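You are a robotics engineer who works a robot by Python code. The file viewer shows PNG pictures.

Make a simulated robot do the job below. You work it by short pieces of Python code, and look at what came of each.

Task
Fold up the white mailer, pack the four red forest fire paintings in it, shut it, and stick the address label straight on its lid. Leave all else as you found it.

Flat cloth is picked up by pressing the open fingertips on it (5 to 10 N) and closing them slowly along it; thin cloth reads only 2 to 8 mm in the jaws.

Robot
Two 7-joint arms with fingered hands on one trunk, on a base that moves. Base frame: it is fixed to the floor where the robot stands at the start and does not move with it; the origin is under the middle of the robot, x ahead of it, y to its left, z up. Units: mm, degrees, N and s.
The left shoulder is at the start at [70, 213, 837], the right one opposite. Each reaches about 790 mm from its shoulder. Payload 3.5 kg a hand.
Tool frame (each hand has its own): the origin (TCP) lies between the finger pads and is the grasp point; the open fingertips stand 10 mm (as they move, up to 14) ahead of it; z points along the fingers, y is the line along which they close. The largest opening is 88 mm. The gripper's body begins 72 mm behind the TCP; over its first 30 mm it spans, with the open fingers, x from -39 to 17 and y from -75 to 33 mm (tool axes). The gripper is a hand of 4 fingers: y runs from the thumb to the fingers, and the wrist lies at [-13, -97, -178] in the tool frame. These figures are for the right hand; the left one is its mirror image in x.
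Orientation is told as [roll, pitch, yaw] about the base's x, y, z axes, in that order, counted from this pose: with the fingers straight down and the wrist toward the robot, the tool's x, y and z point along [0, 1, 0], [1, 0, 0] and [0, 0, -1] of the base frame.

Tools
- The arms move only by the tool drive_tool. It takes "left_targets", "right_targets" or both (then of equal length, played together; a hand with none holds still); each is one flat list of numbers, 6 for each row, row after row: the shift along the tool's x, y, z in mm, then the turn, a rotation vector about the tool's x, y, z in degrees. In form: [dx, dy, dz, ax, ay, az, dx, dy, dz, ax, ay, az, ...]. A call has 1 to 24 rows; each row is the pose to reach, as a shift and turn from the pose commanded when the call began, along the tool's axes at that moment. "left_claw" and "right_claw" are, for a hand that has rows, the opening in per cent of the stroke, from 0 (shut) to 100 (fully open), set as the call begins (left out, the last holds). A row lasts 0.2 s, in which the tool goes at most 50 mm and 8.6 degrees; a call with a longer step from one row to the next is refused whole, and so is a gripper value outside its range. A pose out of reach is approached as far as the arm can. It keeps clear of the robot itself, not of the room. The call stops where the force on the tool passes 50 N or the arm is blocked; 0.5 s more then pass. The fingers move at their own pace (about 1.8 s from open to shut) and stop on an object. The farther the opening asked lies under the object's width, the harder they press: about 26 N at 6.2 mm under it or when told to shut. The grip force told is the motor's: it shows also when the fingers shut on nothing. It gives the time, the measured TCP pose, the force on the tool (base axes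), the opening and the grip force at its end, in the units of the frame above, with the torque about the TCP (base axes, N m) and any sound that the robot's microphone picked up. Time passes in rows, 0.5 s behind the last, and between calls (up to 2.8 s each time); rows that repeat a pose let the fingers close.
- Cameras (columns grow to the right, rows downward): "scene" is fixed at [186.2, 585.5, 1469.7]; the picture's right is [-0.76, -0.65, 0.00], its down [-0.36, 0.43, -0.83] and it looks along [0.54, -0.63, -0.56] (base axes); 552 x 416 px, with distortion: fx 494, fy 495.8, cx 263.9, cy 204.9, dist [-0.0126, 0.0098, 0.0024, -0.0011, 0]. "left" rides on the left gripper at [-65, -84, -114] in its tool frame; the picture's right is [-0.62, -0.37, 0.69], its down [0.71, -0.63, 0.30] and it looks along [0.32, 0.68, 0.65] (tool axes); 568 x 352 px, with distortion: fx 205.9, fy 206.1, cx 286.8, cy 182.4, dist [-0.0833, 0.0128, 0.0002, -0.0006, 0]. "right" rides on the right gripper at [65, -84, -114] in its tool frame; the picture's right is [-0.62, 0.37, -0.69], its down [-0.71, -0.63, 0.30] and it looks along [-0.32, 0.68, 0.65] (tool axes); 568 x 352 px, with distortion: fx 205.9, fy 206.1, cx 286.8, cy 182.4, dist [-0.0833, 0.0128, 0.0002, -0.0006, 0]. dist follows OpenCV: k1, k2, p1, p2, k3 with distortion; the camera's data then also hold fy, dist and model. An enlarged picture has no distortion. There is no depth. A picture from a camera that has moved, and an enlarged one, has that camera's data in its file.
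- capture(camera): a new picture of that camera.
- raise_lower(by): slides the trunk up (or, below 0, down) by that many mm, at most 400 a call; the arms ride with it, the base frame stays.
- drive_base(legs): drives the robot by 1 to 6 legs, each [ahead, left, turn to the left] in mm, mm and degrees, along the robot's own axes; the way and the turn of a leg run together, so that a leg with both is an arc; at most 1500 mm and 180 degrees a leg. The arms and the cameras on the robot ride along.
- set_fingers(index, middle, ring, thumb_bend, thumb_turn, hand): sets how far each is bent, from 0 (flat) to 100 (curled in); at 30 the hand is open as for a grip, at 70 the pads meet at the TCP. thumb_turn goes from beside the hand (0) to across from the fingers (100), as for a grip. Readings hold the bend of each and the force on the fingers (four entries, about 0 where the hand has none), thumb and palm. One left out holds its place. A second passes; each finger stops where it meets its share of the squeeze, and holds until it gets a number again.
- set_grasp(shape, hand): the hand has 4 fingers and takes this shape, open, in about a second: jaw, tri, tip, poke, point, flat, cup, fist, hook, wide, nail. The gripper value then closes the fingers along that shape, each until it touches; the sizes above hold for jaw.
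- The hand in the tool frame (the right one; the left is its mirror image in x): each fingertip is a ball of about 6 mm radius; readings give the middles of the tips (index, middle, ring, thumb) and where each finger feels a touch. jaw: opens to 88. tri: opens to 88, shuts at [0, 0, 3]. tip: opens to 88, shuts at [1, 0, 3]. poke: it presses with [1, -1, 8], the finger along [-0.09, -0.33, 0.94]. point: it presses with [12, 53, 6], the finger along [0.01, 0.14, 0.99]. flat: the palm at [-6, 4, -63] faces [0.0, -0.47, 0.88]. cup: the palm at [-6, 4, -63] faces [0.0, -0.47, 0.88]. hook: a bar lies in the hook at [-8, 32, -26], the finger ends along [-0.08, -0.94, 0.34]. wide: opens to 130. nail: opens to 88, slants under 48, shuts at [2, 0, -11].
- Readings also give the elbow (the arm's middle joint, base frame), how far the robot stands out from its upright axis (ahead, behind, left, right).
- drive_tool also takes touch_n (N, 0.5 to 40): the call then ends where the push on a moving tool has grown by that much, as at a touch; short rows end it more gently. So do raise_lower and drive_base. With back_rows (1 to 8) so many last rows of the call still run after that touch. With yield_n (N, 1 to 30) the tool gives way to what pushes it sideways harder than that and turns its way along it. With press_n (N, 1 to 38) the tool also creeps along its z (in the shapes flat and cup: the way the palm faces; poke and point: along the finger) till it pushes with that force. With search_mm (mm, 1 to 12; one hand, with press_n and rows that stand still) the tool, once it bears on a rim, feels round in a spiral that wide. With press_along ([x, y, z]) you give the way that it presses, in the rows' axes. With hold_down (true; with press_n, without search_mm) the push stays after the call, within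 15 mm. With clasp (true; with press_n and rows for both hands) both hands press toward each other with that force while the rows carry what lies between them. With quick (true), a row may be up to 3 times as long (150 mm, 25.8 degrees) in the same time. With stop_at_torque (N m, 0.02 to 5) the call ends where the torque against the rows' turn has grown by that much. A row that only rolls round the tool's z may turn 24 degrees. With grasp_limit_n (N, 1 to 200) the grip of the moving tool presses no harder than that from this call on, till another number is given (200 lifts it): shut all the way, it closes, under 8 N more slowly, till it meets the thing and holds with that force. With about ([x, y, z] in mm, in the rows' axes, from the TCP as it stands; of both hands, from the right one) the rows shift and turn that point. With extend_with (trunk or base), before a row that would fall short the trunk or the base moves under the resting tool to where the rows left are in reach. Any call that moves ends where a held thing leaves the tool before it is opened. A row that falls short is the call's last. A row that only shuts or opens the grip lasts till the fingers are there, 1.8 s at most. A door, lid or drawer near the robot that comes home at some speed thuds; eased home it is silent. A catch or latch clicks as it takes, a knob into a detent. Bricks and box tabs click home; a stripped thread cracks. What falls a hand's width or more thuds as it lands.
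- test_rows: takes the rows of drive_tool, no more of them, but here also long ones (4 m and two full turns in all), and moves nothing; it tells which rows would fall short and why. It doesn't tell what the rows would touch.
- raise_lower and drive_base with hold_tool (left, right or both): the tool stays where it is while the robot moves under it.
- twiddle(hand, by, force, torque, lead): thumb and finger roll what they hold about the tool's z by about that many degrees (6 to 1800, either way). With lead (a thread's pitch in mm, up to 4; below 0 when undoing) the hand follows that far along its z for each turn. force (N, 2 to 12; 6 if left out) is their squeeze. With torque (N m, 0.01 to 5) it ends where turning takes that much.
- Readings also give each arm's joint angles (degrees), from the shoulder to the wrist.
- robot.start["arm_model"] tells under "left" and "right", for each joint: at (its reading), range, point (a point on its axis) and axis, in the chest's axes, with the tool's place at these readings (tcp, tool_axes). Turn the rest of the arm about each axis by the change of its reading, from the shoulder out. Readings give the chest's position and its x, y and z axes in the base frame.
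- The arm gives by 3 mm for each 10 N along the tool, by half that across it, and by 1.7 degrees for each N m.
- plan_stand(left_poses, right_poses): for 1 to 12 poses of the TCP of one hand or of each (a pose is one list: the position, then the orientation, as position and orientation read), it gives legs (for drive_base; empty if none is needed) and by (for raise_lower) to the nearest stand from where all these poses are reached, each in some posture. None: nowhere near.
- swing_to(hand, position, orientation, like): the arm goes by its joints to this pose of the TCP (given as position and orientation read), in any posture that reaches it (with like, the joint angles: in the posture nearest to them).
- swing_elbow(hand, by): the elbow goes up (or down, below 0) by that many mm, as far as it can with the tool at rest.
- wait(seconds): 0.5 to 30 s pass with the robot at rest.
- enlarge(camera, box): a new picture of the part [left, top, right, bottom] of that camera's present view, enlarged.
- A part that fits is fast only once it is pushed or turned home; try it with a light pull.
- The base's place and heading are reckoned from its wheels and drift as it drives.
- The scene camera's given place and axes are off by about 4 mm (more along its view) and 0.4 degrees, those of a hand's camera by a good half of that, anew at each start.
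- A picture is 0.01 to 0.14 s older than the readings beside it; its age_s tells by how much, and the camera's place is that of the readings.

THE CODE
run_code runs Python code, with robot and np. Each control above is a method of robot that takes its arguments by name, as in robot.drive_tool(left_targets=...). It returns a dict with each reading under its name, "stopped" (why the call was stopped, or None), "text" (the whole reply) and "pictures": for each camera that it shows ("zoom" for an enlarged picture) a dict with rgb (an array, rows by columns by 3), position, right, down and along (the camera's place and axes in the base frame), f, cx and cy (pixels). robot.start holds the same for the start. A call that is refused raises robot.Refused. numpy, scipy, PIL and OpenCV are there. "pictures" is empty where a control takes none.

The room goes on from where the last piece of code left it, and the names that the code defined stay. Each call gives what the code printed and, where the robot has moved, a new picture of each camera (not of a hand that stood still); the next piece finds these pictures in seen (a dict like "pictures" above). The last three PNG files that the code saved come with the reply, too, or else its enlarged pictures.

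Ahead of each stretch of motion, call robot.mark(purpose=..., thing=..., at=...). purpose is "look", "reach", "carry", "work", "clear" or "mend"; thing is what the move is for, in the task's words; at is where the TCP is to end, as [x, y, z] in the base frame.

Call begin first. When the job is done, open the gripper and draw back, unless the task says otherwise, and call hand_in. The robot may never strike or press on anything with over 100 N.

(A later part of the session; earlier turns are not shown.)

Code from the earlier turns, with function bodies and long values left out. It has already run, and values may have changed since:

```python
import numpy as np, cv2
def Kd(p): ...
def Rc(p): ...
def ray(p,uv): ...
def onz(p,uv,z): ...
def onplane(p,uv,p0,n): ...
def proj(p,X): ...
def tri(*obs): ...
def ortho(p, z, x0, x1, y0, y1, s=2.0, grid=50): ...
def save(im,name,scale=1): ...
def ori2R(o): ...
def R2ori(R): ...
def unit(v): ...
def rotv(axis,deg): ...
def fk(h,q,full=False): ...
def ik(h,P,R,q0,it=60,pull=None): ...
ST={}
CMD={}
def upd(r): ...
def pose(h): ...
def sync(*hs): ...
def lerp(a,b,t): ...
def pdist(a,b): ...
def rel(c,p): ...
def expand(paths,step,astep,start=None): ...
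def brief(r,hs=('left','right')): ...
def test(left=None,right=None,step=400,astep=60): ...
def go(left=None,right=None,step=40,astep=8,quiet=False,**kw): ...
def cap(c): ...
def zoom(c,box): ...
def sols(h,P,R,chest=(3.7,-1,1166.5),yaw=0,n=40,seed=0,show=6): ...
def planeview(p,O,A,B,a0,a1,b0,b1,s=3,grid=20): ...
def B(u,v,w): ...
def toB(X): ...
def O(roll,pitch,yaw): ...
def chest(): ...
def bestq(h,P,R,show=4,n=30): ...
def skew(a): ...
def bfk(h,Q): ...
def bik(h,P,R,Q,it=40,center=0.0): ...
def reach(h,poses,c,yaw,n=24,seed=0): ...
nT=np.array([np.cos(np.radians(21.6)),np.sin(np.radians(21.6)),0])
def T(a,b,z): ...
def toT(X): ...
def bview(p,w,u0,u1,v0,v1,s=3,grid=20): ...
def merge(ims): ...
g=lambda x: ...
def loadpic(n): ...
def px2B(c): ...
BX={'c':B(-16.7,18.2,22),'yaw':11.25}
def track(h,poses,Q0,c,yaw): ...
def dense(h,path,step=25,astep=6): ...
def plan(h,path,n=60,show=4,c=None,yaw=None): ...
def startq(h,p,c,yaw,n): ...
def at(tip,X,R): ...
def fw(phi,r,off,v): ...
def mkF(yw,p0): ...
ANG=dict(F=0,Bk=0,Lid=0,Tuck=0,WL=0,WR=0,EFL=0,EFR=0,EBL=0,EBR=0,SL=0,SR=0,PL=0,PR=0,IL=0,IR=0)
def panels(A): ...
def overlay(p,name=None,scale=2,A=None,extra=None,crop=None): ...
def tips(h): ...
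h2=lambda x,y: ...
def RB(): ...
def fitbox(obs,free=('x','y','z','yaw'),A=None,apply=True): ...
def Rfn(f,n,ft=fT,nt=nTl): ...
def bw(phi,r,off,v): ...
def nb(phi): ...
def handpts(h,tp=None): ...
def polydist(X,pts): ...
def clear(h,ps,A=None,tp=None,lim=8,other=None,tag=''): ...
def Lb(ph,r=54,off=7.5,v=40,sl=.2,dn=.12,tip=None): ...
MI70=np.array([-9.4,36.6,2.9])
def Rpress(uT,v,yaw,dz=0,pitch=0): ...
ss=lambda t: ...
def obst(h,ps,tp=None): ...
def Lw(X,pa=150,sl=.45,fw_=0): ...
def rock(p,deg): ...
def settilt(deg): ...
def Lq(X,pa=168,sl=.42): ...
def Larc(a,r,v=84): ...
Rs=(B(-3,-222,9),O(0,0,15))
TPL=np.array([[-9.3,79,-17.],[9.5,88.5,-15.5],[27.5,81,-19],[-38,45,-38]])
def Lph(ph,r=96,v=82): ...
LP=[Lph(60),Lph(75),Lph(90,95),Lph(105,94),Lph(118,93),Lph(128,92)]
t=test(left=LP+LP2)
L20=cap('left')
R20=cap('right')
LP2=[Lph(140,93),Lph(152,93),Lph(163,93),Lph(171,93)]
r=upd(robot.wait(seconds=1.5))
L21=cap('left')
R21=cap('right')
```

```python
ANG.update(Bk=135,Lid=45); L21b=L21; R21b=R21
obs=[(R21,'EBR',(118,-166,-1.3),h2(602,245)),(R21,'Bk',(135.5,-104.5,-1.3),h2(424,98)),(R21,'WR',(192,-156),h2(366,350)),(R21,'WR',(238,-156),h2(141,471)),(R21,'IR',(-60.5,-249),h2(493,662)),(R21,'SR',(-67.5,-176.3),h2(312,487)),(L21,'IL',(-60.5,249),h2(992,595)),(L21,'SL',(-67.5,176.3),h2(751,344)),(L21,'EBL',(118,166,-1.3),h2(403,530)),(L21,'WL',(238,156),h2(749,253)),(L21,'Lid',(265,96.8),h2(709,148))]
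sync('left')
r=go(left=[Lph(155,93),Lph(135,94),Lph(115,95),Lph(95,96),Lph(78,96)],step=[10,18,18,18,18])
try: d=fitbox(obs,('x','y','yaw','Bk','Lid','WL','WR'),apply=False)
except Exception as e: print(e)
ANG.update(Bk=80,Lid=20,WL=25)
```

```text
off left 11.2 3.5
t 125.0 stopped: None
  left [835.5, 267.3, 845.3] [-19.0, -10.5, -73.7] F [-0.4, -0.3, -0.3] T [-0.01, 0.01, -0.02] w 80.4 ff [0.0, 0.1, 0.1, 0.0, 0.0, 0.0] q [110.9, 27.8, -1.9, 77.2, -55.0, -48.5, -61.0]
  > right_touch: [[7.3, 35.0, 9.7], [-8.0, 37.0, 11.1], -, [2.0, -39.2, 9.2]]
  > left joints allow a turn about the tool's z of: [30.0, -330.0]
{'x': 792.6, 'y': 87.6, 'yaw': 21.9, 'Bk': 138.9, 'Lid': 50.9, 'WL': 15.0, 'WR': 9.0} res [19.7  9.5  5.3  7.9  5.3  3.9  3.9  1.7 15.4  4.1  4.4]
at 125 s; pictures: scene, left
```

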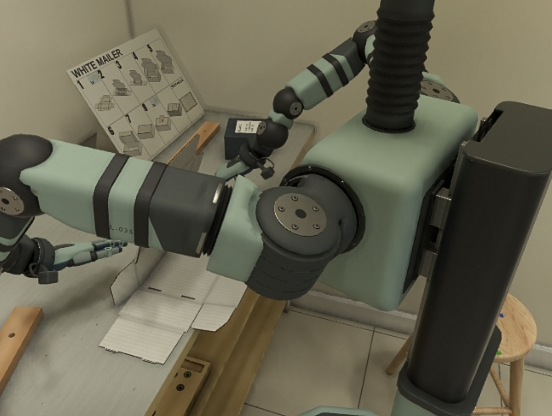

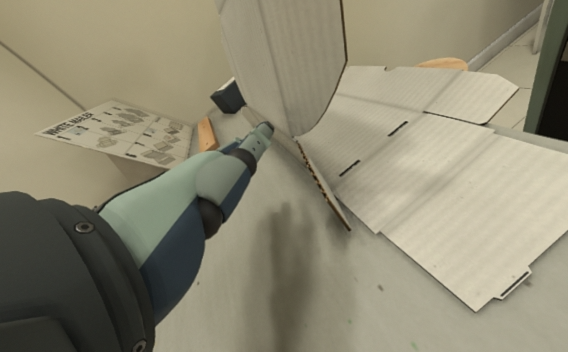

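```python
L22=cap('left'); R22=cap('right'); overlay(L22,'a.png',extra=tips('left')); overlay(R22,'b.png')
```

```text
at 125 s; pictures: a.png, b.png
```

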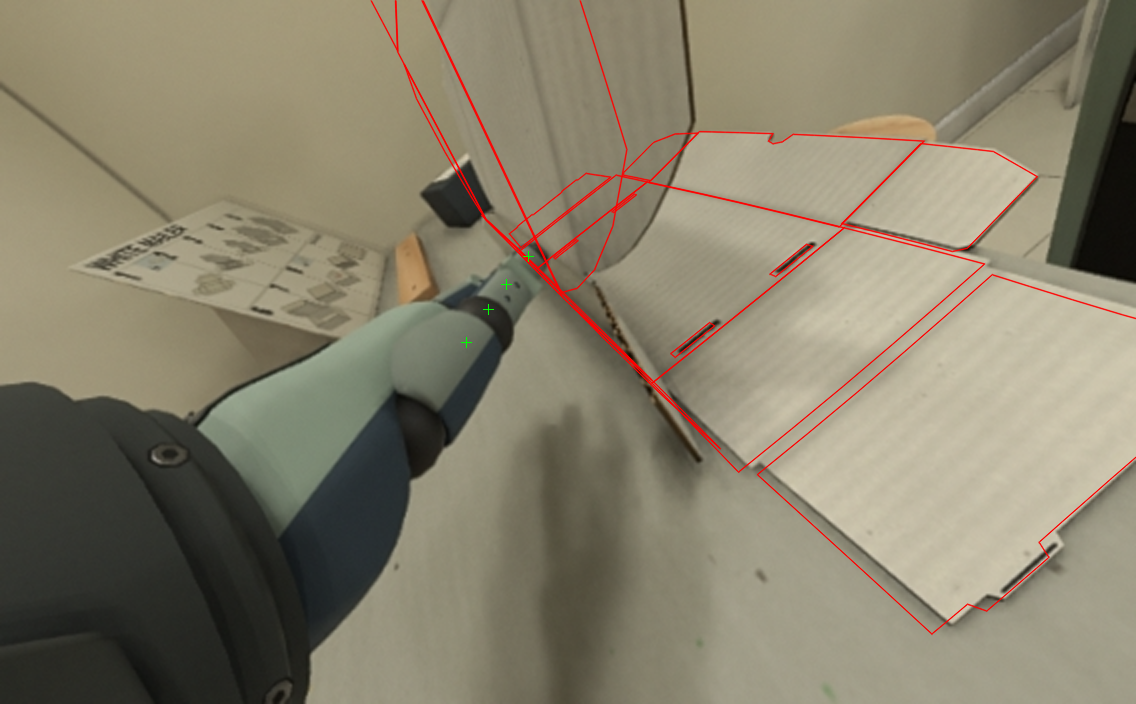

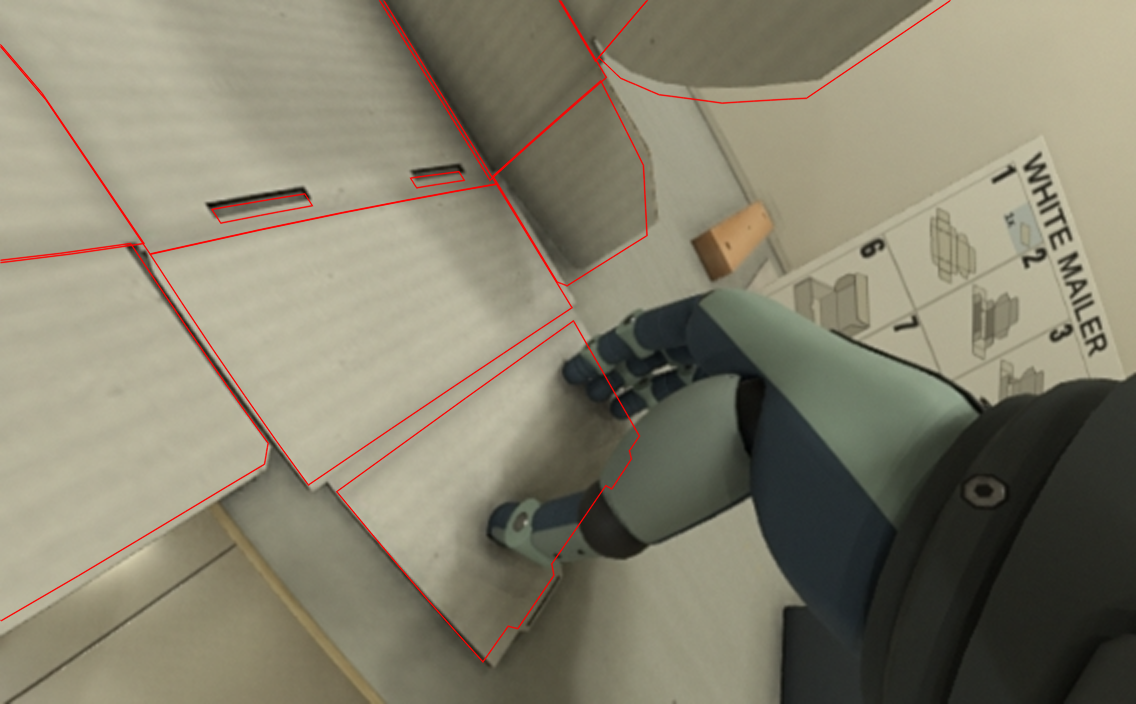

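```python
obs=[(R22,'floor',(-35,-101),h2(259,203)),(R22,'floor',(35,-101),h2(437,173)),(R22,'IR',(-60.5,-249),h2(493,662)),(R22,'SR',(-67.5,-176.3),h2(312,487)),(R22,'EBR',(118,-166),h2(656,222)),(R22,'EBR',(131,-141),h2(650,152)),(R22,'Bk',(135.5,-104.5),h2(596,40)),(R22,'WR',(192,-156),h2(819,78)),
(L22,'floor',(35,101),h2(698,336)),(L22,'floor',(-35,101),h2(795,258)),(L22,'IL',(60.5,249),h2(952,621)),(L22,'SL',(-67.5,176.3),h2(990,261)),(L22,'EBL',(71,165,-1.3),h2(700,459)),(L22,'Bk',(135.5,104.5,-1.3),h2(593,280)),(L22,'WL',(192,156,-1.3),h2(692,122)),(L22,'EFL',(-118,166),h2(1037,176)),(L22,'F',(-135,10),h2(794,134)),(L22,'Lid',[(140,96,-2.7),(260,96,-2.7)],h2(540,120))]
d=fitbox(obs,('x','y','yaw','Bk','Lid','WL','WR','EBL','EBR','F')); print(toT(BX['c']))
overlay(L22,'a.png'); overlay(R22,'b.png'); overlay(zoom('scene',[80,120,290,370]),'c.png')
```

```text
{'x': 794.5, 'y': 85.9, 'yaw': 22.3, 'Bk': 90.0, 'Lid': 17.9, 'WL': 23.5, 'WR': -17.2, 'EBL': -12.2, 'EBR': -20.7, 'F': 6.2} res [1.7 1.5 2.3 0.8 2.2 3.4 9.2 1.4 0.3 0.9 1.1 1.6 2.  0.7 0.8 1.2 0.7 0.3]
[ 770.35106944 -212.65073716  802.79999   ]
at 125 s; pictures: a.png, b.png, c.png
```

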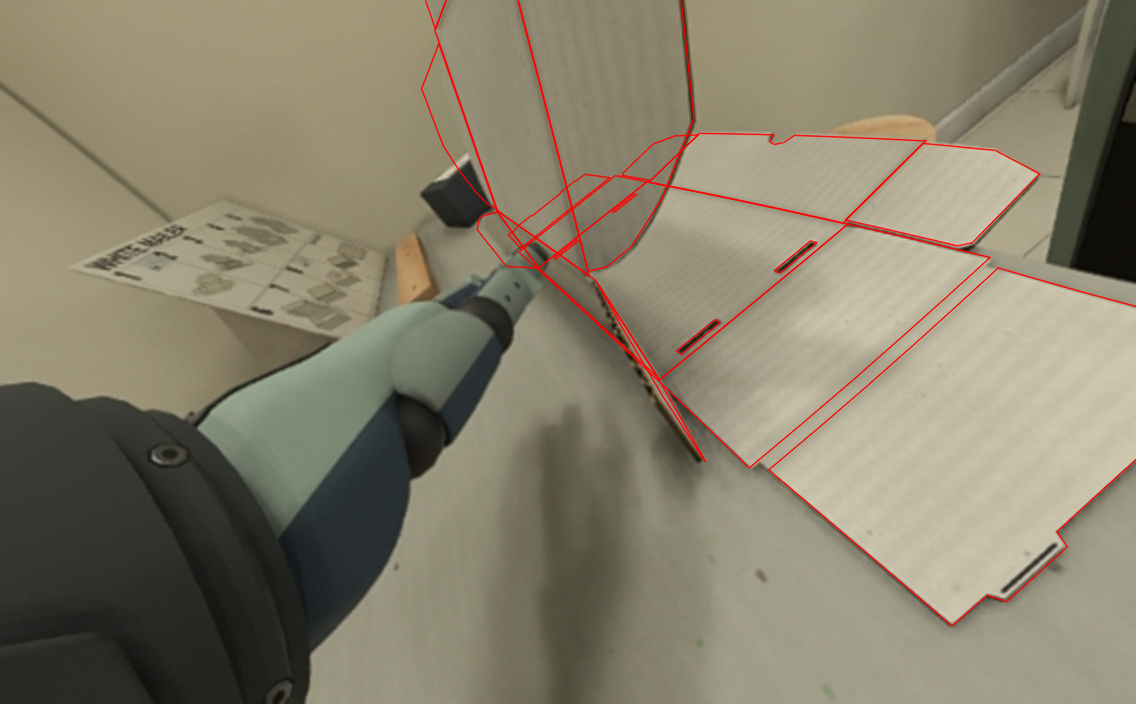

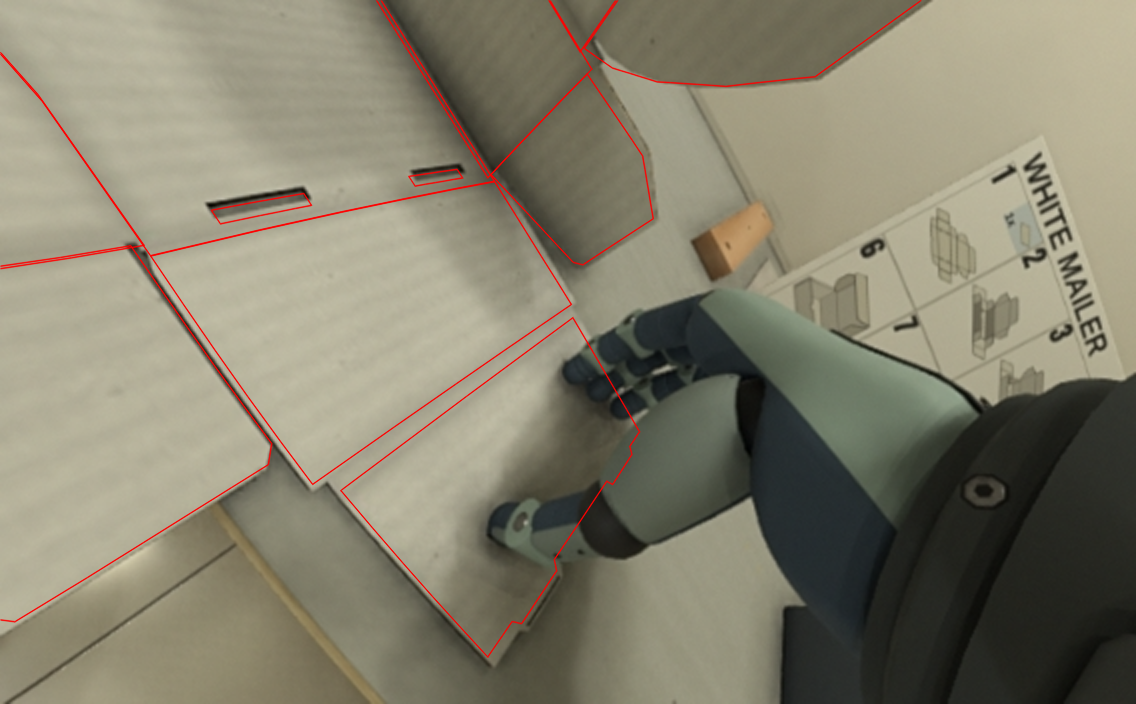

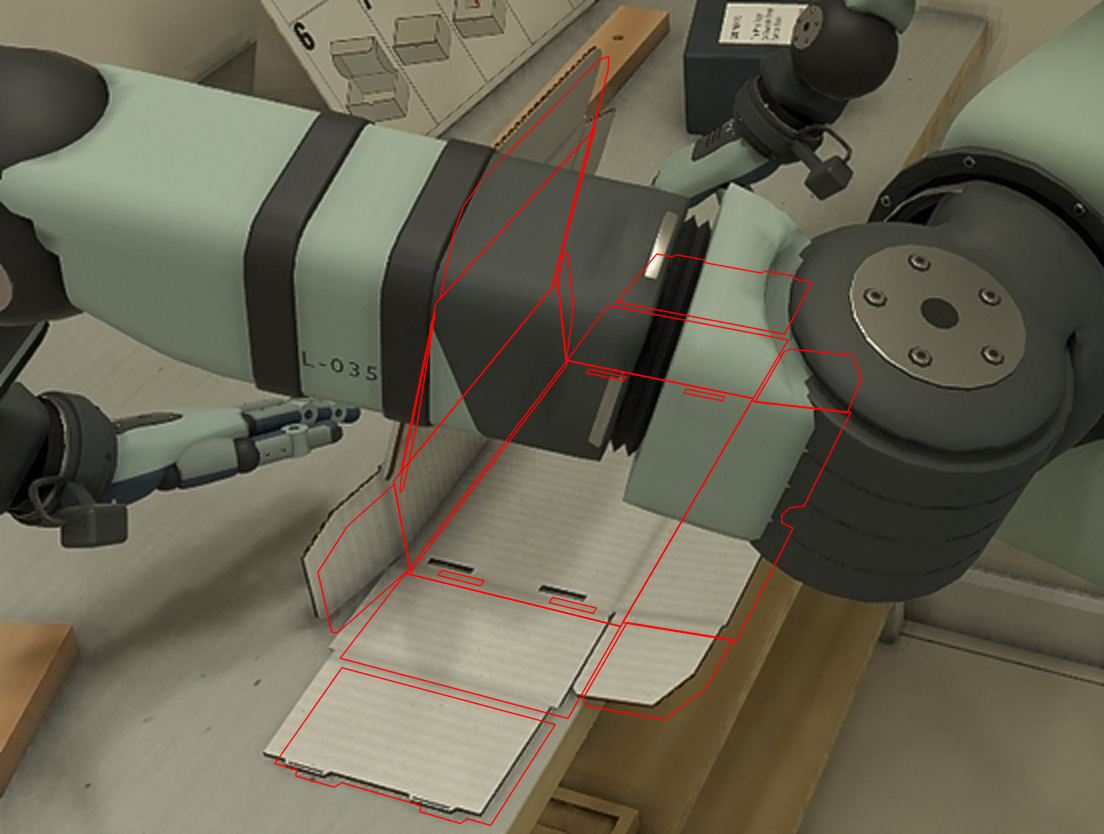

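```python
ANG.update(WR=-5,EBR=-14)
c0,C=chest(); hd=np.degrees(np.arctan2(C[1,0],C[0,0])); print(toT(c0),hd)
TH=np.array([0,-23.7,3.5])
def mk(h,yw,p0,v):
    s=1 if h=='right' else -1
    return [at(TH,B(-150,v,20),O(0,p0+5,s*yw)),at(TH,B(-146,v,-16),O(0,p0,s*yw)),at(TH,B(-124,v,-16),O(0,p0,s*yw))]+[at(TH,fw(ph,55,o,v),O(0,pi,s*yw)) for ph,o,pi in [(25,14,p0+5),(50,10,-32),(90,8,-8),(135,7,0)]]
for dz in (0,70,130):
    for h,yw,p0,v in [('right',45,-50,-70),('right',60,-55,-70),('right',70,-55,-70),('left',45,-50,70),('left',60,-55,70),('left',70,-55,70)]:
        print(dz,h,yw,p0,reach(h,mk(h,yw,p0,v),c0+[0,0,dz],hd)[0].round(0))
```

```text
[ 372.08877467 -123.98142509 1122.4       ] 4.6860870585864465
0 right 45 -50 [ 8. 19. 21. 13.  5. 11. 24.]
0 right 60 -55 [18. 29. 30. 23. 12. 15. 27.]
0 right 70 -55 [21. 33. 35. 28. 17. 19. 30.]
0 left 45 -50 [-9. -9. -9. -9. -9. -9.  6.]
0 left 60 -55 [-9.  5.  9.  5. -9. -9.  7.]
0 left 70 -55 [ 3. 11. 17.  8. -9. -9.  9.]
70 right 45 -50 [22. 28. 34. 28. 17. 18. 29.]
70 right 60 -55 [30. 29. 40. 36. 23. 22. 34.]
70 right 70 -55 [35. 26. 42. 42. 28. 25. 37.]
70 left 45 -50 [-9.  3.  6.  2. -9.  3. 13.]
70 left 60 -55 [ 8. 13. 17.  8.  7.  4. 14.]
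70 left 70 -55 [16. 20. 23. 12.  8.  6. 16.]
130 right 45 -50 [33. 32. 37. 32. 29. 26. 37.]
130 right 60 -55 [38. 33. 42. 31. 35. 31. 41.]
130 right 70 -55 [39. 27. 45. 38. 39. 33. 44.]
130 left 45 -50 [ 7.  6.  8. 10.  5. 13. 21.]
130 left 60 -55 [14.  9. 15. 11. 20. 14. 22.]
130 left 70 -55 [21. 22. 22. 13. 22. 16. 24.]
at 125 s; pictures: none, as the robot has not moved
```

```python
def ear(name,e,r,off,w):
    su=1 if name[1]=='B' else -1; sv=1 if name[2]=='L' else -1; a=np.radians(e)
    return B(su*(68.3-r*np.sin(a)+off*np.cos(a)),sv*(103.6+r*np.cos(a)+off*np.sin(a)),w)
Re=Rfn([-.12,-1,-.25],nb(112))
es=[-25,0,25,50,75,100,115,130]
LE=[at(TPL[1],ear('EBL',e,50,7.3,30),Re) for e in es]
L_out=at(TPL[1],B(112,150,62),Rfn([-.2,-1,-.33],nb(135)))
sync('left')
clear('left',L_out,tp=TPL); print(obst('left',L_out,TPL))
for e,p in zip(es,LE): clear('left',p,A={**ANG,'EBL':max(e,-12)},tp=TPL,tag=(e,obst('left',p,TPL)),lim=6)
t=test(left=[L_out]+LE)
```

```text
{}
(60, 'flange')
(-25, (27, 'wrist')) {'EBL:index2': 1}
(0, (31, 'wrist')) {'EBL:index2': -7, 'EBL:middle2': 1}
(25, (39, 'wrist')) {'EBL:index2': -6, 'EBL:middle2': 1}
(50, (52, 'wrist')) {'EBL:index2': -1, 'EBL:middle2': 1}
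(75, (65, 'wrist')) {'EBL:middle2': 0, 'EBL:index2': 3}
(100, (73, 'wrist')) {'EBL:middle2': 0}
(115, (75, 'wrist')) {'EBL:middle2': -1}
(130, (75, 'wrist')) {'EBL:middle2': -1, 'EBL:ring2': 4}
every row is in reach
left fingertips at the last pose, as now bent (base frame): [[782.0, 169.0, 853.0], [791.0, 166.0, 833.0], [792.0, 179.0, 819.0], [761.0, 196.0, 882.0]]
at 125 s; pictures: scene
```

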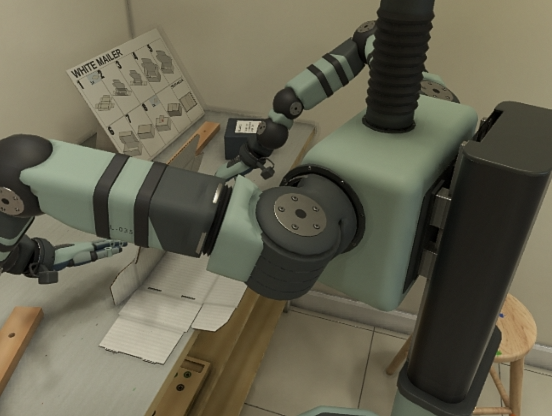

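```python
Re=Rfn([-.16,-1,-.27],nb(102))
LE=[at(TPL[1],ear('EBL',e,46,7.3,29),Re) for e in es]
robot.mark(purpose="work",thing="white mailer",at=list(LE[-1][0]))
r=go(left=[L_out,at(TPL[1],ear('EBL',-25,46,14,32),Re)]+LE[1:6],step=[25,20,12,12,12,12,12]); print(toB(tips('left')).round(0))
ANG['EBL']=98
```

```text
t 129.5 stopped: None
  left [697.1, 230.7, 845.2] [-73.5, 6.2, -39.2] F [0.6, 0.7, -1.2] T [0.02, 0.0, 0.09] w 80.4 ff [0.0, 0.8, 0.0, 0.0, 0.0, 0.0] q [103.8, 50.4, 6.5, 99.3, -44.6, -51.9, -28.1]
  > left_touch: [-, [4.8, 96.1, -14.0], -, -]
  > right_touch: [[7.6, 36.5, 10.4], [-7.9, 36.8, 10.1], -, [2.0, -39.8, 8.6]]
  > left joints allow a turn about the tool's z of: [40.0, -190.0]
[[ 18. 108.  49.]
 [ 23. 102.  30.]
 [ 26. 114.  13.]
 [ 14. 139.  81.]]
at 130 s; pictures: scene, left
```

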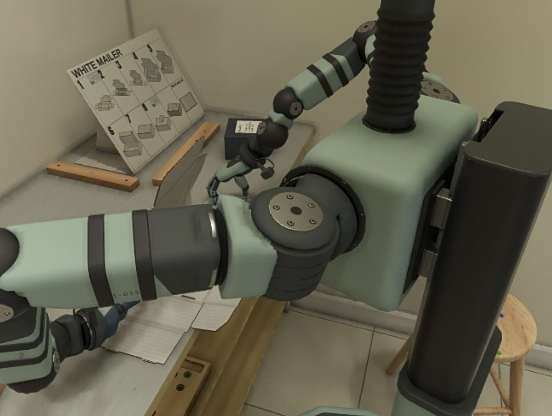

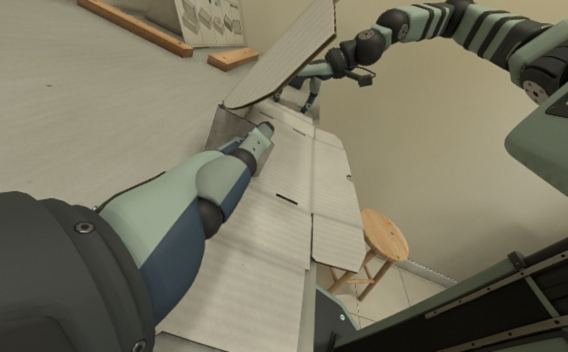

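```python
overlay(cap('left'),'a.png',extra=tips('left')); overlay(zoom('scene',[80,220,240,370]),'b.png')
```

```text
at 130 s; pictures: a.png, b.png
```

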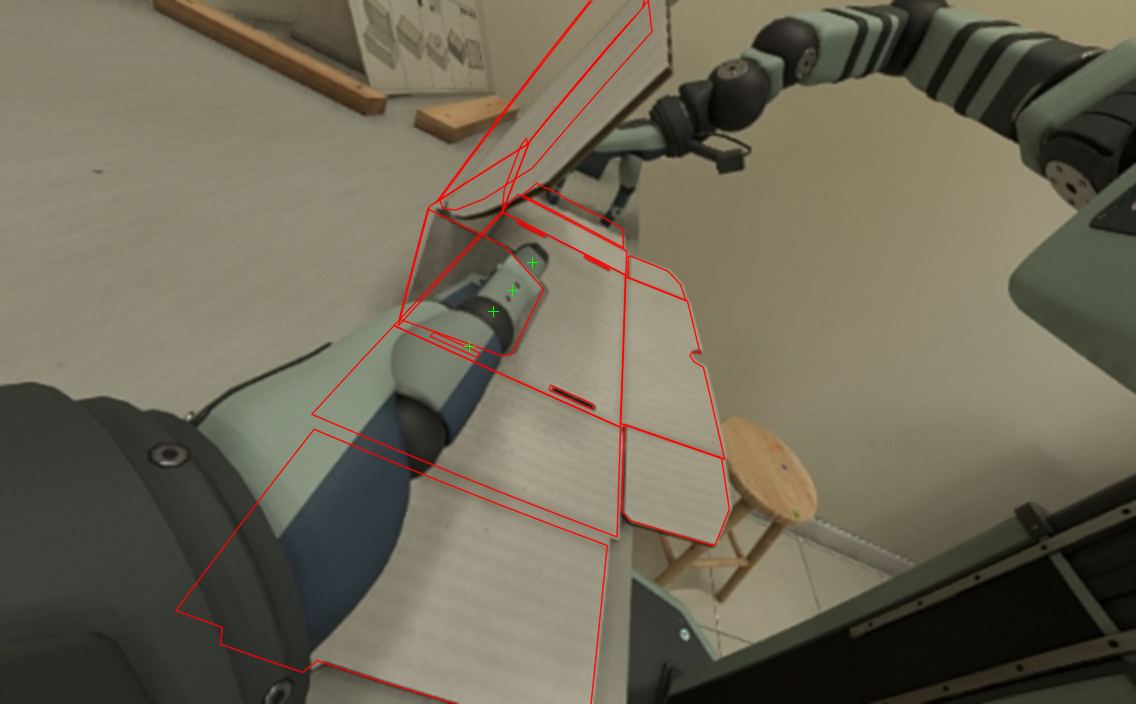

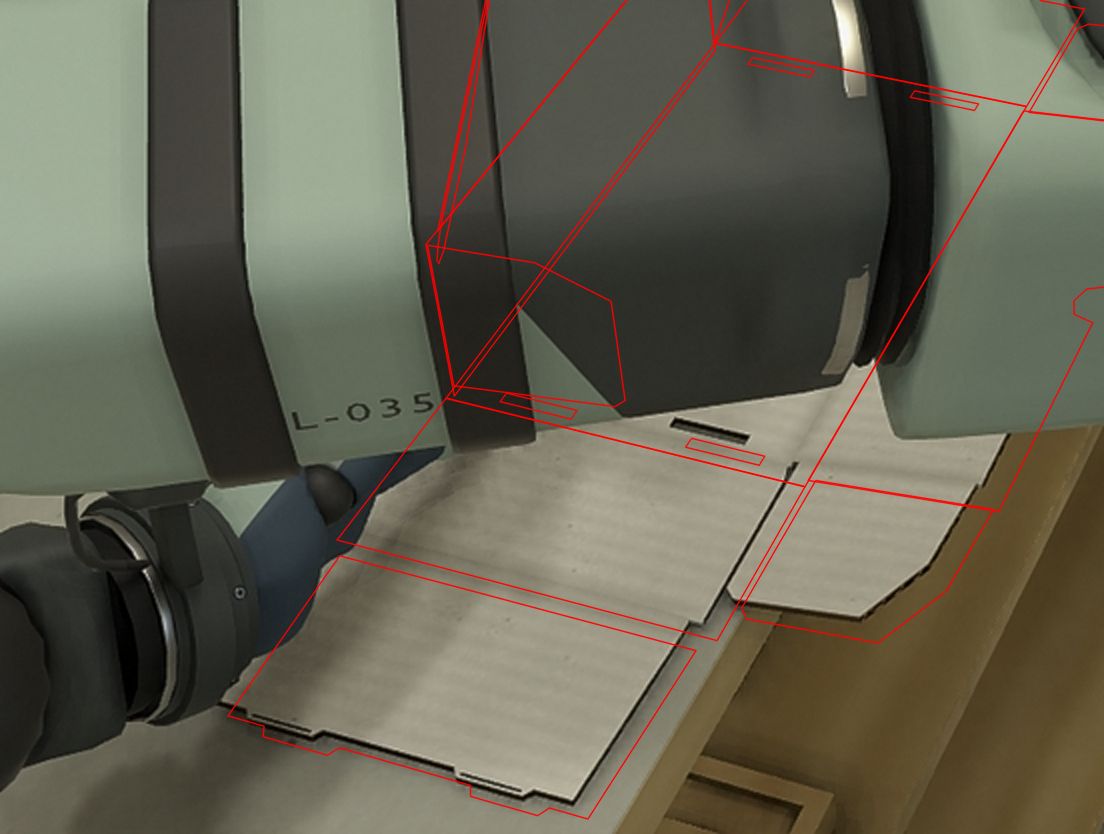

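```python
r=go(left=[at(TPL[1],ear('EBL',e,46,7.3,29),Re) for e in (116,133)],step=10)
tp0=np.array([[-4.3,-0.5,2.2],[10.8,0.7,2.1],[23.1,3.3,1.5],[2.0,2.2,-1.7]]); tp0R=tp0*[-1,1,1]
for yw in (-30,-45,-60,-75):
    p=(B(12,28,9),O(0,0,yw)); print(yw,reach('left',[p],chest()[0],4.7)[0].round(0))
    clear('left',p,A={**ANG,'F':138,'EBL':70},tp=tp0,lim=22,other=(at(TH,fw(138,54,7,-72),O(0,0,58)),[[5.2,24.3,2.8],[-9.6,22.8,3.5],[-23.2,24.2,0.1],[0.5,-23.9,3.4]]))
```

```text
t 130.9 stopped: None
  left [715.1, 211.8, 846.0] [-73.5, 6.1, -39.3] F [0.4, 1.1, 0.3] T [0.01, -0.03, -0.02] w 80.4 ff [0.0, 0.6, 0.1, 0.1, 0.0, 0.0] q [101.7, 47.7, 10.8, 98.1, -44.2, -49.6, -25.8]
  > left_touch: [-, [12.1, 94.9, -15.5], -, -]
  > right_touch: [[8.2, 35.4, 9.7], [-8.1, 36.5, 9.8], -, [2.2, -39.0, 8.9]]
  > left joints allow a turn about the tool's z of: [40.0, -190.0]
-30 [16.]
 {'floor:index2': 1, 'floor:middle2': 1, 'floor:ring2': 2, 'table:index2': 3, 'floor:thumb2': 5, 'Lid:palm': 5, 'Lid:ring1': 7, 'F:thumb1': 9, 'Lid:middle1': 10, 'F:thumb2': 12, 'Bk:ring1': 14, 'Bk:palm': 15, 'hand:palm/middle1': 16, 'Bk:ring2': 18, 'Bk:middle1': 20}
-45 [18.]
 {'floor:index2': 1, 'floor:middle2': 1, 'floor:ring2': 2, 'table:index2': 3, 'Lid:palm': 4, 'floor:thumb2': 5, 'Lid:ring1': 6, 'F:thumb1': 11, 'hand:palm/middle1': 11, 'Bk:ring1': 13, 'F:thumb2': 14, 'Bk:palm': 14, 'Lid:middle1': 14, 'Bk:ring2': 16}
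-60 [20.]
 {'floor:index2': 1, 'floor:middle2': 1, 'WL:wrist': 1, 'floor:ring2': 2, 'table:index2': 3, 'floor:thumb2': 5, 'Lid:palm': 6, 'hand:palm/middle1': 7, 'Lid:ring1': 8, 'WL:flange': 9, 'Lid:flange': 10, 'Lid:wrist': 10, 'Tuck:wrist': 11, 'F:thumb1': 13, 'Bk:ring1': 15, 'F:thumb2': 16, 'Bk:palm': 16, 'Bk:ring2': 17, 'F:index2': 19, 'F:index1': 19, 'Lid:middle1': 19, 'Tuck:flange': 21}
-75 [24.]
 {'WL:wrist': -22, 'Lid:wrist': -7, 'WL:flange': -7, 'Lid:flange': -6, 'Tuck:wrist': -4, 'floor:index2': 1, 'floor:middle2': 1, 'floor:ring2': 2, 'table:index2': 3, 'floor:thumb2': 5, 'hand:palm/middle1': 7, 'Lid:palm': 9, 'Lid:ring1': 12, 'Tuck:flange': 13, 'F:index2': 15, 'F:index1': 15, 'F:thumb1': 16, 'WL:palm': 17, 'F:thumb2': 18, 'Bk:ring1': 18, 'Bk:ring2': 19, 'Bk:palm': 19}
at 131 s; pictures: scene, left
```

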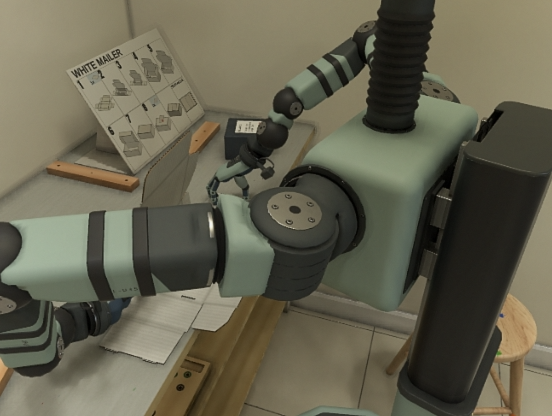

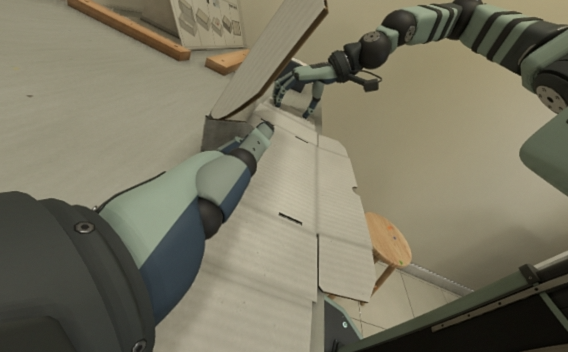

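```python
sync('left')
Lh=(B(8,35,9),O(0,0,-45))
p1=at(TPL[1],B(-12,88,34),Re); p2=at(TPL[1],B(-25,95,70),lerp((0*nT,Re),(0*nT,Lh[1]),.3)[1]); p3=(B(-62,110,100),O(0,0,-45))
for p in (p1,p2,lerp(p2,p3,.5),p3): clear('left',p,A={**ANG,'EBL':90},tp=TPL,lim=10)
t=test(left=[p1,p2,p3,(B(-15,55,55),Lh[1]),Lh])
if 'every row' in t['text']:
    robot.mark(purpose="reach",thing="white mailer",at=list(Lh[0]))
    r=go(left=[p1,p2,p3],step=[18,30,35],quiet=True)
    r=upd(robot.set_grasp(shape='jaw',hand='left')); sync('left')
    r=go(left=[(B(-25,65,65),Lh[1]),(B(0,42,28),Lh[1]),(Lh[0]+[0,0,4],Lh[1])],step=[20,14,8],left_claw=0); print(ST['left_fingertips'],toB(tips('left')).round(0))
    ANG['EBL']=75
```

```text
{'EBL:middle2': -1, 'EBL:ring2': 2, 'EBL:middle1': 7}
 {}
 {}
 {}
left hand would fall short: row 3, 4 (row 3: joint 4 at its end (1 is at the shoulder); short by 37.0 mm and 34.0 degrees; another posture of the arm reaches the last pose; with extend_with the robot looks for a place from which the rows are in reach)
left fingertips at the last pose, as now bent (base frame): [[859.0, 80.0, 832.0], [874.0, 94.0, 828.0], [875.0, 113.0, 832.0], [820.0, 70.0, 852.0]]
at 131 s; pictures: scene
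```

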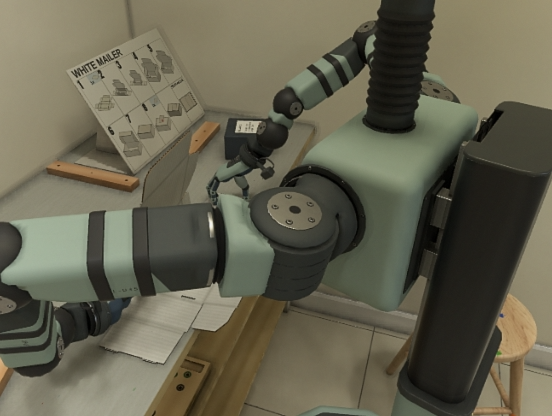

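```python
L23=cap('left'); R23=cap('right'); overlay(L23,'a.png'); overlay(R23,'b.png')
```

```text
at 131 s; pictures: a.png, b.png
```

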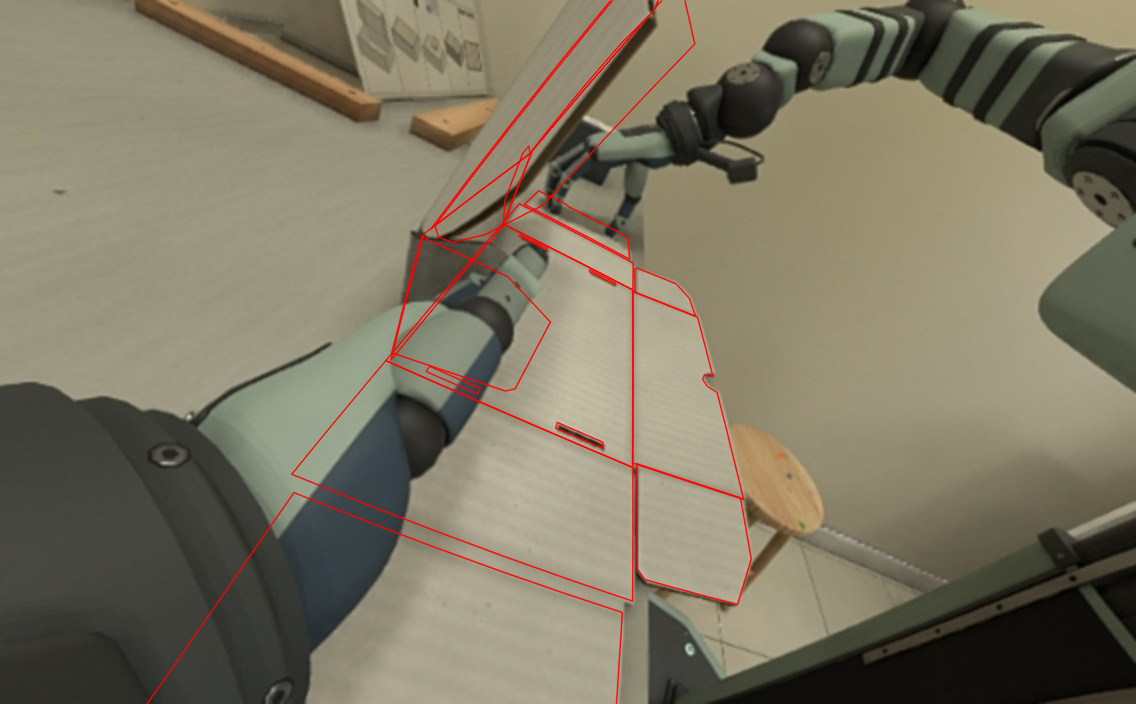

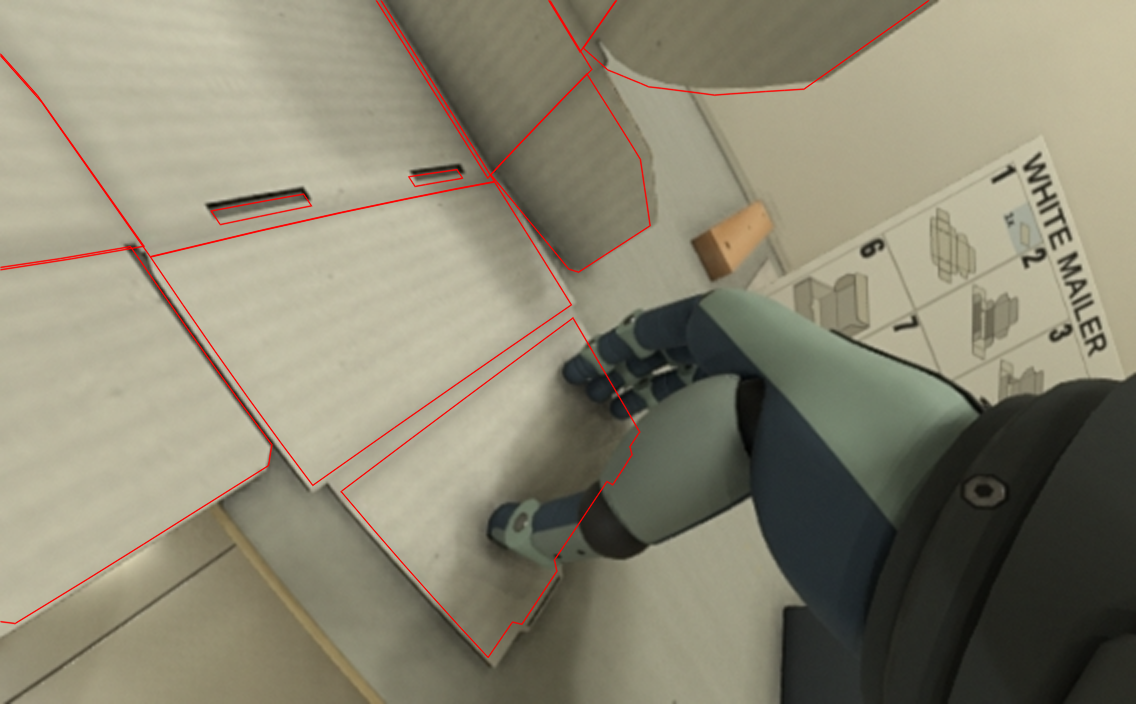

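```python
def mir(p):
    M=np.diag([1,-1,1.]); Pb=toB(p[0]); Rb=RB().T@p[1]
    return (B(*(M@Pb)),RB()@M@Rb@np.diag([-1,1,1.]))
def shf(ps,d): return [(p[0]+nT*d,p[1]) for p in ps]
side=[at(MI70,B(-52,-232,-20),O(0,-58,50)),at(MI70,B(-50,-190,100),O(0,-58,60)),at(MI70,B(-10,-115,125),O(0,-55,80)),at(MI70,B(-5,-52,70),O(0,-20,85)),(B(-10,-103,22),O(0,0,88))]
fear=[at(TH,B(-78,-150,35),O(0,-10,50)),at(TH,B(-25,-80,35),O(0,0,90))]
bear=[(B(85,-150,28),O(0,-55,95)),(B(25,-75,28),O(0,-45,90))]
Rk=mk('right',50,-52,-70)[1::2]+fear+bear+shf(side,-35)+shf([mir((B(8,35,9),O(0,0,-45)))],-35)+[(B(130,-30,150),O(0,-20,30))]
Lk=[(B(8,35,9),O(0,0,-45)),(B(-30,90,90),O(0,0,-55))]+shf([(B(8,35,9),O(0,0,-45))]+[mir(p) for p in fear+side],-35)+[at(TPL[1],B(20,92,72),Rfn([0,-1,-.4],nb(175)))]
res=[]
for a in (270,310,350):
    for hd_ in (14,21.6):
        for z in (1120,1190,1260):
            c=T(a+3,-165,z); mr=reach('right',Rk,c,hd_,n=14)[0]; ml=reach('left',Lk,c,hd_,n=14)[0]
            print(a,hd_,z,'R',mr.round(0).astype(int),'L',ml.round(0).astype(int))
```

```text
270 14 1120 R [27 23 27 27 27 -9 42  1 28 30 47 51 40 46] L [39 24 30  5 35 21 25 35 31 35 53]
270 14 1190 R [35 35 32 35 39 -9 12 12 41 42 54 52 47 49] L [47 28 39 14 40 10 17 33 38 42 60]
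270 14 1260 R [39 39 40 45 43 -9 -9 -9 48 44 56 48 52 47] L [54 36 49 25 50 15 21 24 49 52 64]
270 21.6 1120 R [24 19 19 22 43 -9 48  8 25 29 41 43 32 45] L [44 28 27 11 41  8 28 40 38 43 59]
270 21.6 1190 R [35 32 26 29 53 -9 34  6 33 47 47 50 40 53] L [45 35 40 19 48  1 14 41 45 49 59]
270 21.6 1260 R [38 41 35 40 44 -9 -9  9 39 46 58 49 51 59] L [43 41 47 30 48 21 21 35 51 50 55]
310 14 1120 R [22 17 17 19 28 -9 51  2 32 28 38 40 30 44] L [31 15 22 -9 26 25 19 27 22 25 42]
310 14 1190 R [32 30 24 27 42 -9 44  3 39 45 44 47 38 50] L [38 20 32  7 32 16 24 39 29 34 49]
310 14 1260 R [35 36 32 37 44 -9 -9 11 48 48 54 48 48 52] L [48 27 41 20 41  7 23 24 40 44 61]
310 21.6 1120 R [20 14 11 14 37 -9 55 19 34 29 32 33 24 40] L [38 22 28  3 32 18 21 31 28 32 49]
310 21.6 1190 R [30 27 17 22 43 -9 48  4 35 48 38 40 31 42] L [45 26 38 12 39  7 17 41 35 40 56]
310 21.6 1260 R [35 37 26 32 50 -9 19 11 37 50 48 47 42 48] L [47 34 48 24 48  9 22 33 46 47 59]
350 14 1120 R [18 12  8 11 32  9 57 13 32 26 28 30 22 37] L [22  6 14 -9 17 25 14 19 13 18 33]
350 14 1190 R [29 25 15 19 42 -9 52  1 39 40 35 37 29 40] L [30 11 24 -9 23 18 27 31 21 25 41]
350 14 1260 R [32 32 25 30 48 -9 33 19 46 47 45 47 40 45] L [40 19 34 15 33  5 26 24 32 35 51]
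350 21.6 1120 R [16  9  1  5 28 21 57 20 30 30 23 24 15 30] L [29 13 20 -9 24 24 16 23 19 22 38]
350 21.6 1190 R [25 24  9 14 35 -9 50 12 36 43 29 31 23 32] L [37 18 31  5 30 15 20 36 26 32 46]
350 21.6 1260 R [31 32 19 25 43 -9 38  9 32 52 40 41 34 38] L [47 25 40 18 39  3 24 31 37 42 57]
at 131 s; pictures: none, as the robot has not moved
```

```python
Rpin=Rfn([-.05,-1,-.36],nb(176))
pA=at(TPL[1],B(14,100,32),Re); pB=at(TPL[1],B(12,135,50),lerp((0*nT,Re),(0*nT,Rpin),.3)[1]); pC=at(TPL[1],B(18,128,84),lerp((0*nT,Re),(0*nT,Rpin),.8)[1]); pD=at(TPL[1],B(27,96,80),Rpin); pE=at(TPL[1],B(30,90,67),Rpin)
for p in (pA,pB,pC,pD,pE): clear('left',p,A={**ANG,'EBL':82},tp=TPL,lim=10)
def lidp(lam,r,off,v):
    a=np.radians(90+lam); return B(68.3+r*np.cos(a)-off*np.sin(a),v,67+r*np.sin(a)+off*np.cos(a))
Rl=O(0,-8,20)
Rpre=[(B(-8,-222,50),O(0,0,15)),(B(-40,-130,200),O(0,-4,18)),(lidp(18,178,38,-40),Rl)]
Rpush=[(lidp(l,178,o,-40),Rl) for l,o in [(18,20),(0,17),(-20,13),(-40,10)]]
for p in Rpre[1:]: clear('right',p,tp=tp0R,lim=15)
for l,p in zip((18,0,-20,-40),Rpush): clear('right',p,A={**ANG,'Lid':l},tp=tp0R,lim=10,other=(pE,TPL))
sync(); t=test(left=[pA,pB,pC,pD,pE]); t=test(right=Rpre+Rpush)
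```

```text
{'EBL:middle2': -8, 'EBL:ring2': -6, 'EBL:index2': -5}
 {}
 {'WL:middle1': 1, 'WL:middle2': 1, 'WL:ring2': 3}
 {'WL:middle1': -8, 'WL:ring2': -7, 'WL:ring1': -4, 'WL:middle2': 3, 'WL:palm': 8, 'EBL:ring2': 9, 'WL:index1': 10}
 {'WL:ring1': -7, 'WL:ring2': -7, 'WL:middle1': -4, 'EBL:ring2': 0, 'WL:palm': 4, 'WL:middle2': 7, 'EBL:middle2': 7, 'EBL:index2': 8}
 {}
 {'Tuck:ring1': 1, 'Tuck:ring2': 1, 'Tuck:middle1': 4, 'Tuck:middle2': 4}
 {'Tuck:middle2': -7, 'Tuck:ring2': -6, 'Tuck:index2': 3, 'Tuck:middle1': 4, 'Tuck:ring1': 5, 'Tuck:index1': 7, 'Tuck:thumb2': 8}
 {'Tuck:ring2': -7, 'Tuck:middle2': -4, 'Tuck:thumb2': 6, 'Tuck:index2': 7, 'Tuck:middle1': 8, 'Tuck:ring1': 9}
 {'Tuck:ring2': -7, 'Tuck:middle2': -2, 'Tuck:thumb2': 3, 'Tuck:index2': 5}
 {'Tuck:ring2': -7, 'Tuck:middle2': -3, 'Tuck:index2': 1, 'Tuck:thumb2': 1}
every row is in reach
left fingertips at the last pose, as now bent (base frame): [[767.0, 181.0, 873.0], [788.0, 179.0, 870.0], [802.0, 193.0, 871.0], [732.0, 207.0, 884.0]]
every row is in reach
right fingertips at the last pose, as now bent (base frame): [[992.0, 140.0, 997.0], [1003.0, 131.0, 998.0], [1012.0, 121.0, 1001.0], [945.0, 89.0, 990.0]]
at 131 s; pictures: scene
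```

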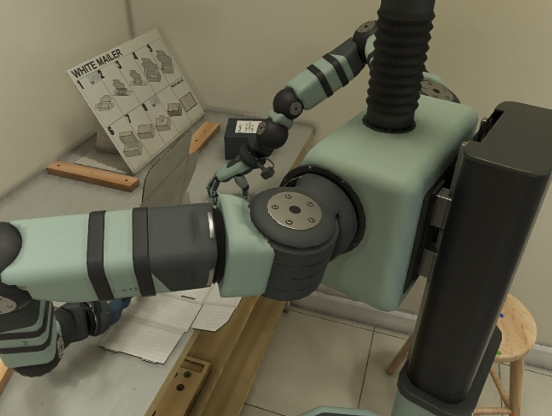

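```python
Rpin=Rfn([.28,-1,-.33],nb(188))
mixR=lambda f:lerp((0*nT,Re),(0*nT,Rpin),f)[1]
pA=at(TPL[1],B(20,104,32),Re); pB=at(TPL[1],B(12,132,52),mixR(.3)); pC=at(TPL[1],B(16,122,82),mixR(.8)); pD=at(TPL[1],B(29,98,78),Rpin); pE=at(TPL[1],B(33,93,66),Rpin)
for p in (pB,pC,pD,pE): clear('left',p,A={**ANG,'EBL':84},tp=TPL,lim=10)
print(toB(TPL@Rpin.T+pE[0]).round(0))
t=test(left=[pA,pB,pC,pD,pE])
if 'every row' in t['text']:
    robot.mark(purpose="reach",thing="white mailer",at=list(pE[0]))
    r=go(left=[pA,pB,pC,pD],step=[14,18,18,14]); ANG['EBL']=84; print(toB(tips('left')).round(0))
    overlay(cap('left'),'a.png',extra=tips('left')); overlay(cap('right'),'b.png',extra=tips('left'))
```

```text
{}
 {'WL:ring2': 4, 'WL:ring1': 5, 'WL:middle1': 9, 'WL:middle2': 9}
 {'WL:ring1': -6, 'WL:ring2': -5, 'WL:middle1': 9}
 {'WL:ring1': -4, 'WL:ring2': -3, 'EBL:ring2': -2, 'EBL:index2': 4, 'EBL:middle2': 4}
[[ 13.  98.  62.]
 [ 33.  93.  66.]
 [ 48. 105.  69.]
 [-25. 129.  66.]]
every row is in reach
left fingertips at the last pose, as now bent (base frame): [[768.0, 180.0, 867.0], [789.0, 183.0, 869.0], [799.0, 199.0, 873.0], [727.0, 195.0, 872.0]]
t 134.7 stopped: None
  left [736.1, 247.9, 834.6] [8.4, -19.7, -57.2] F [0.4, 0.1, -0.2] T [0.03, 0.06, 0.02] w 80.4 ff [0.0, 0.0, 0.0, 0.0, 0.0, 0.0] q [127.1, 42.8, -20.0, 133.4, -49.6, 2.6, -117.8]
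  > right_touch: [[7.8, 37.0, 9.5], [-8.2, 37.2, 9.9], -, [2.2, -39.5, 9.6]]
  > left joints allow a turn about the tool's z of: [110.0, -30.0]
[[  7. 102.  76.]
 [ 29.  98.  74.]
 [ 43. 109.  82.]
 [-25. 132.  80.]]
at 135 s; pictures: scene, left, a.png, b.png
```

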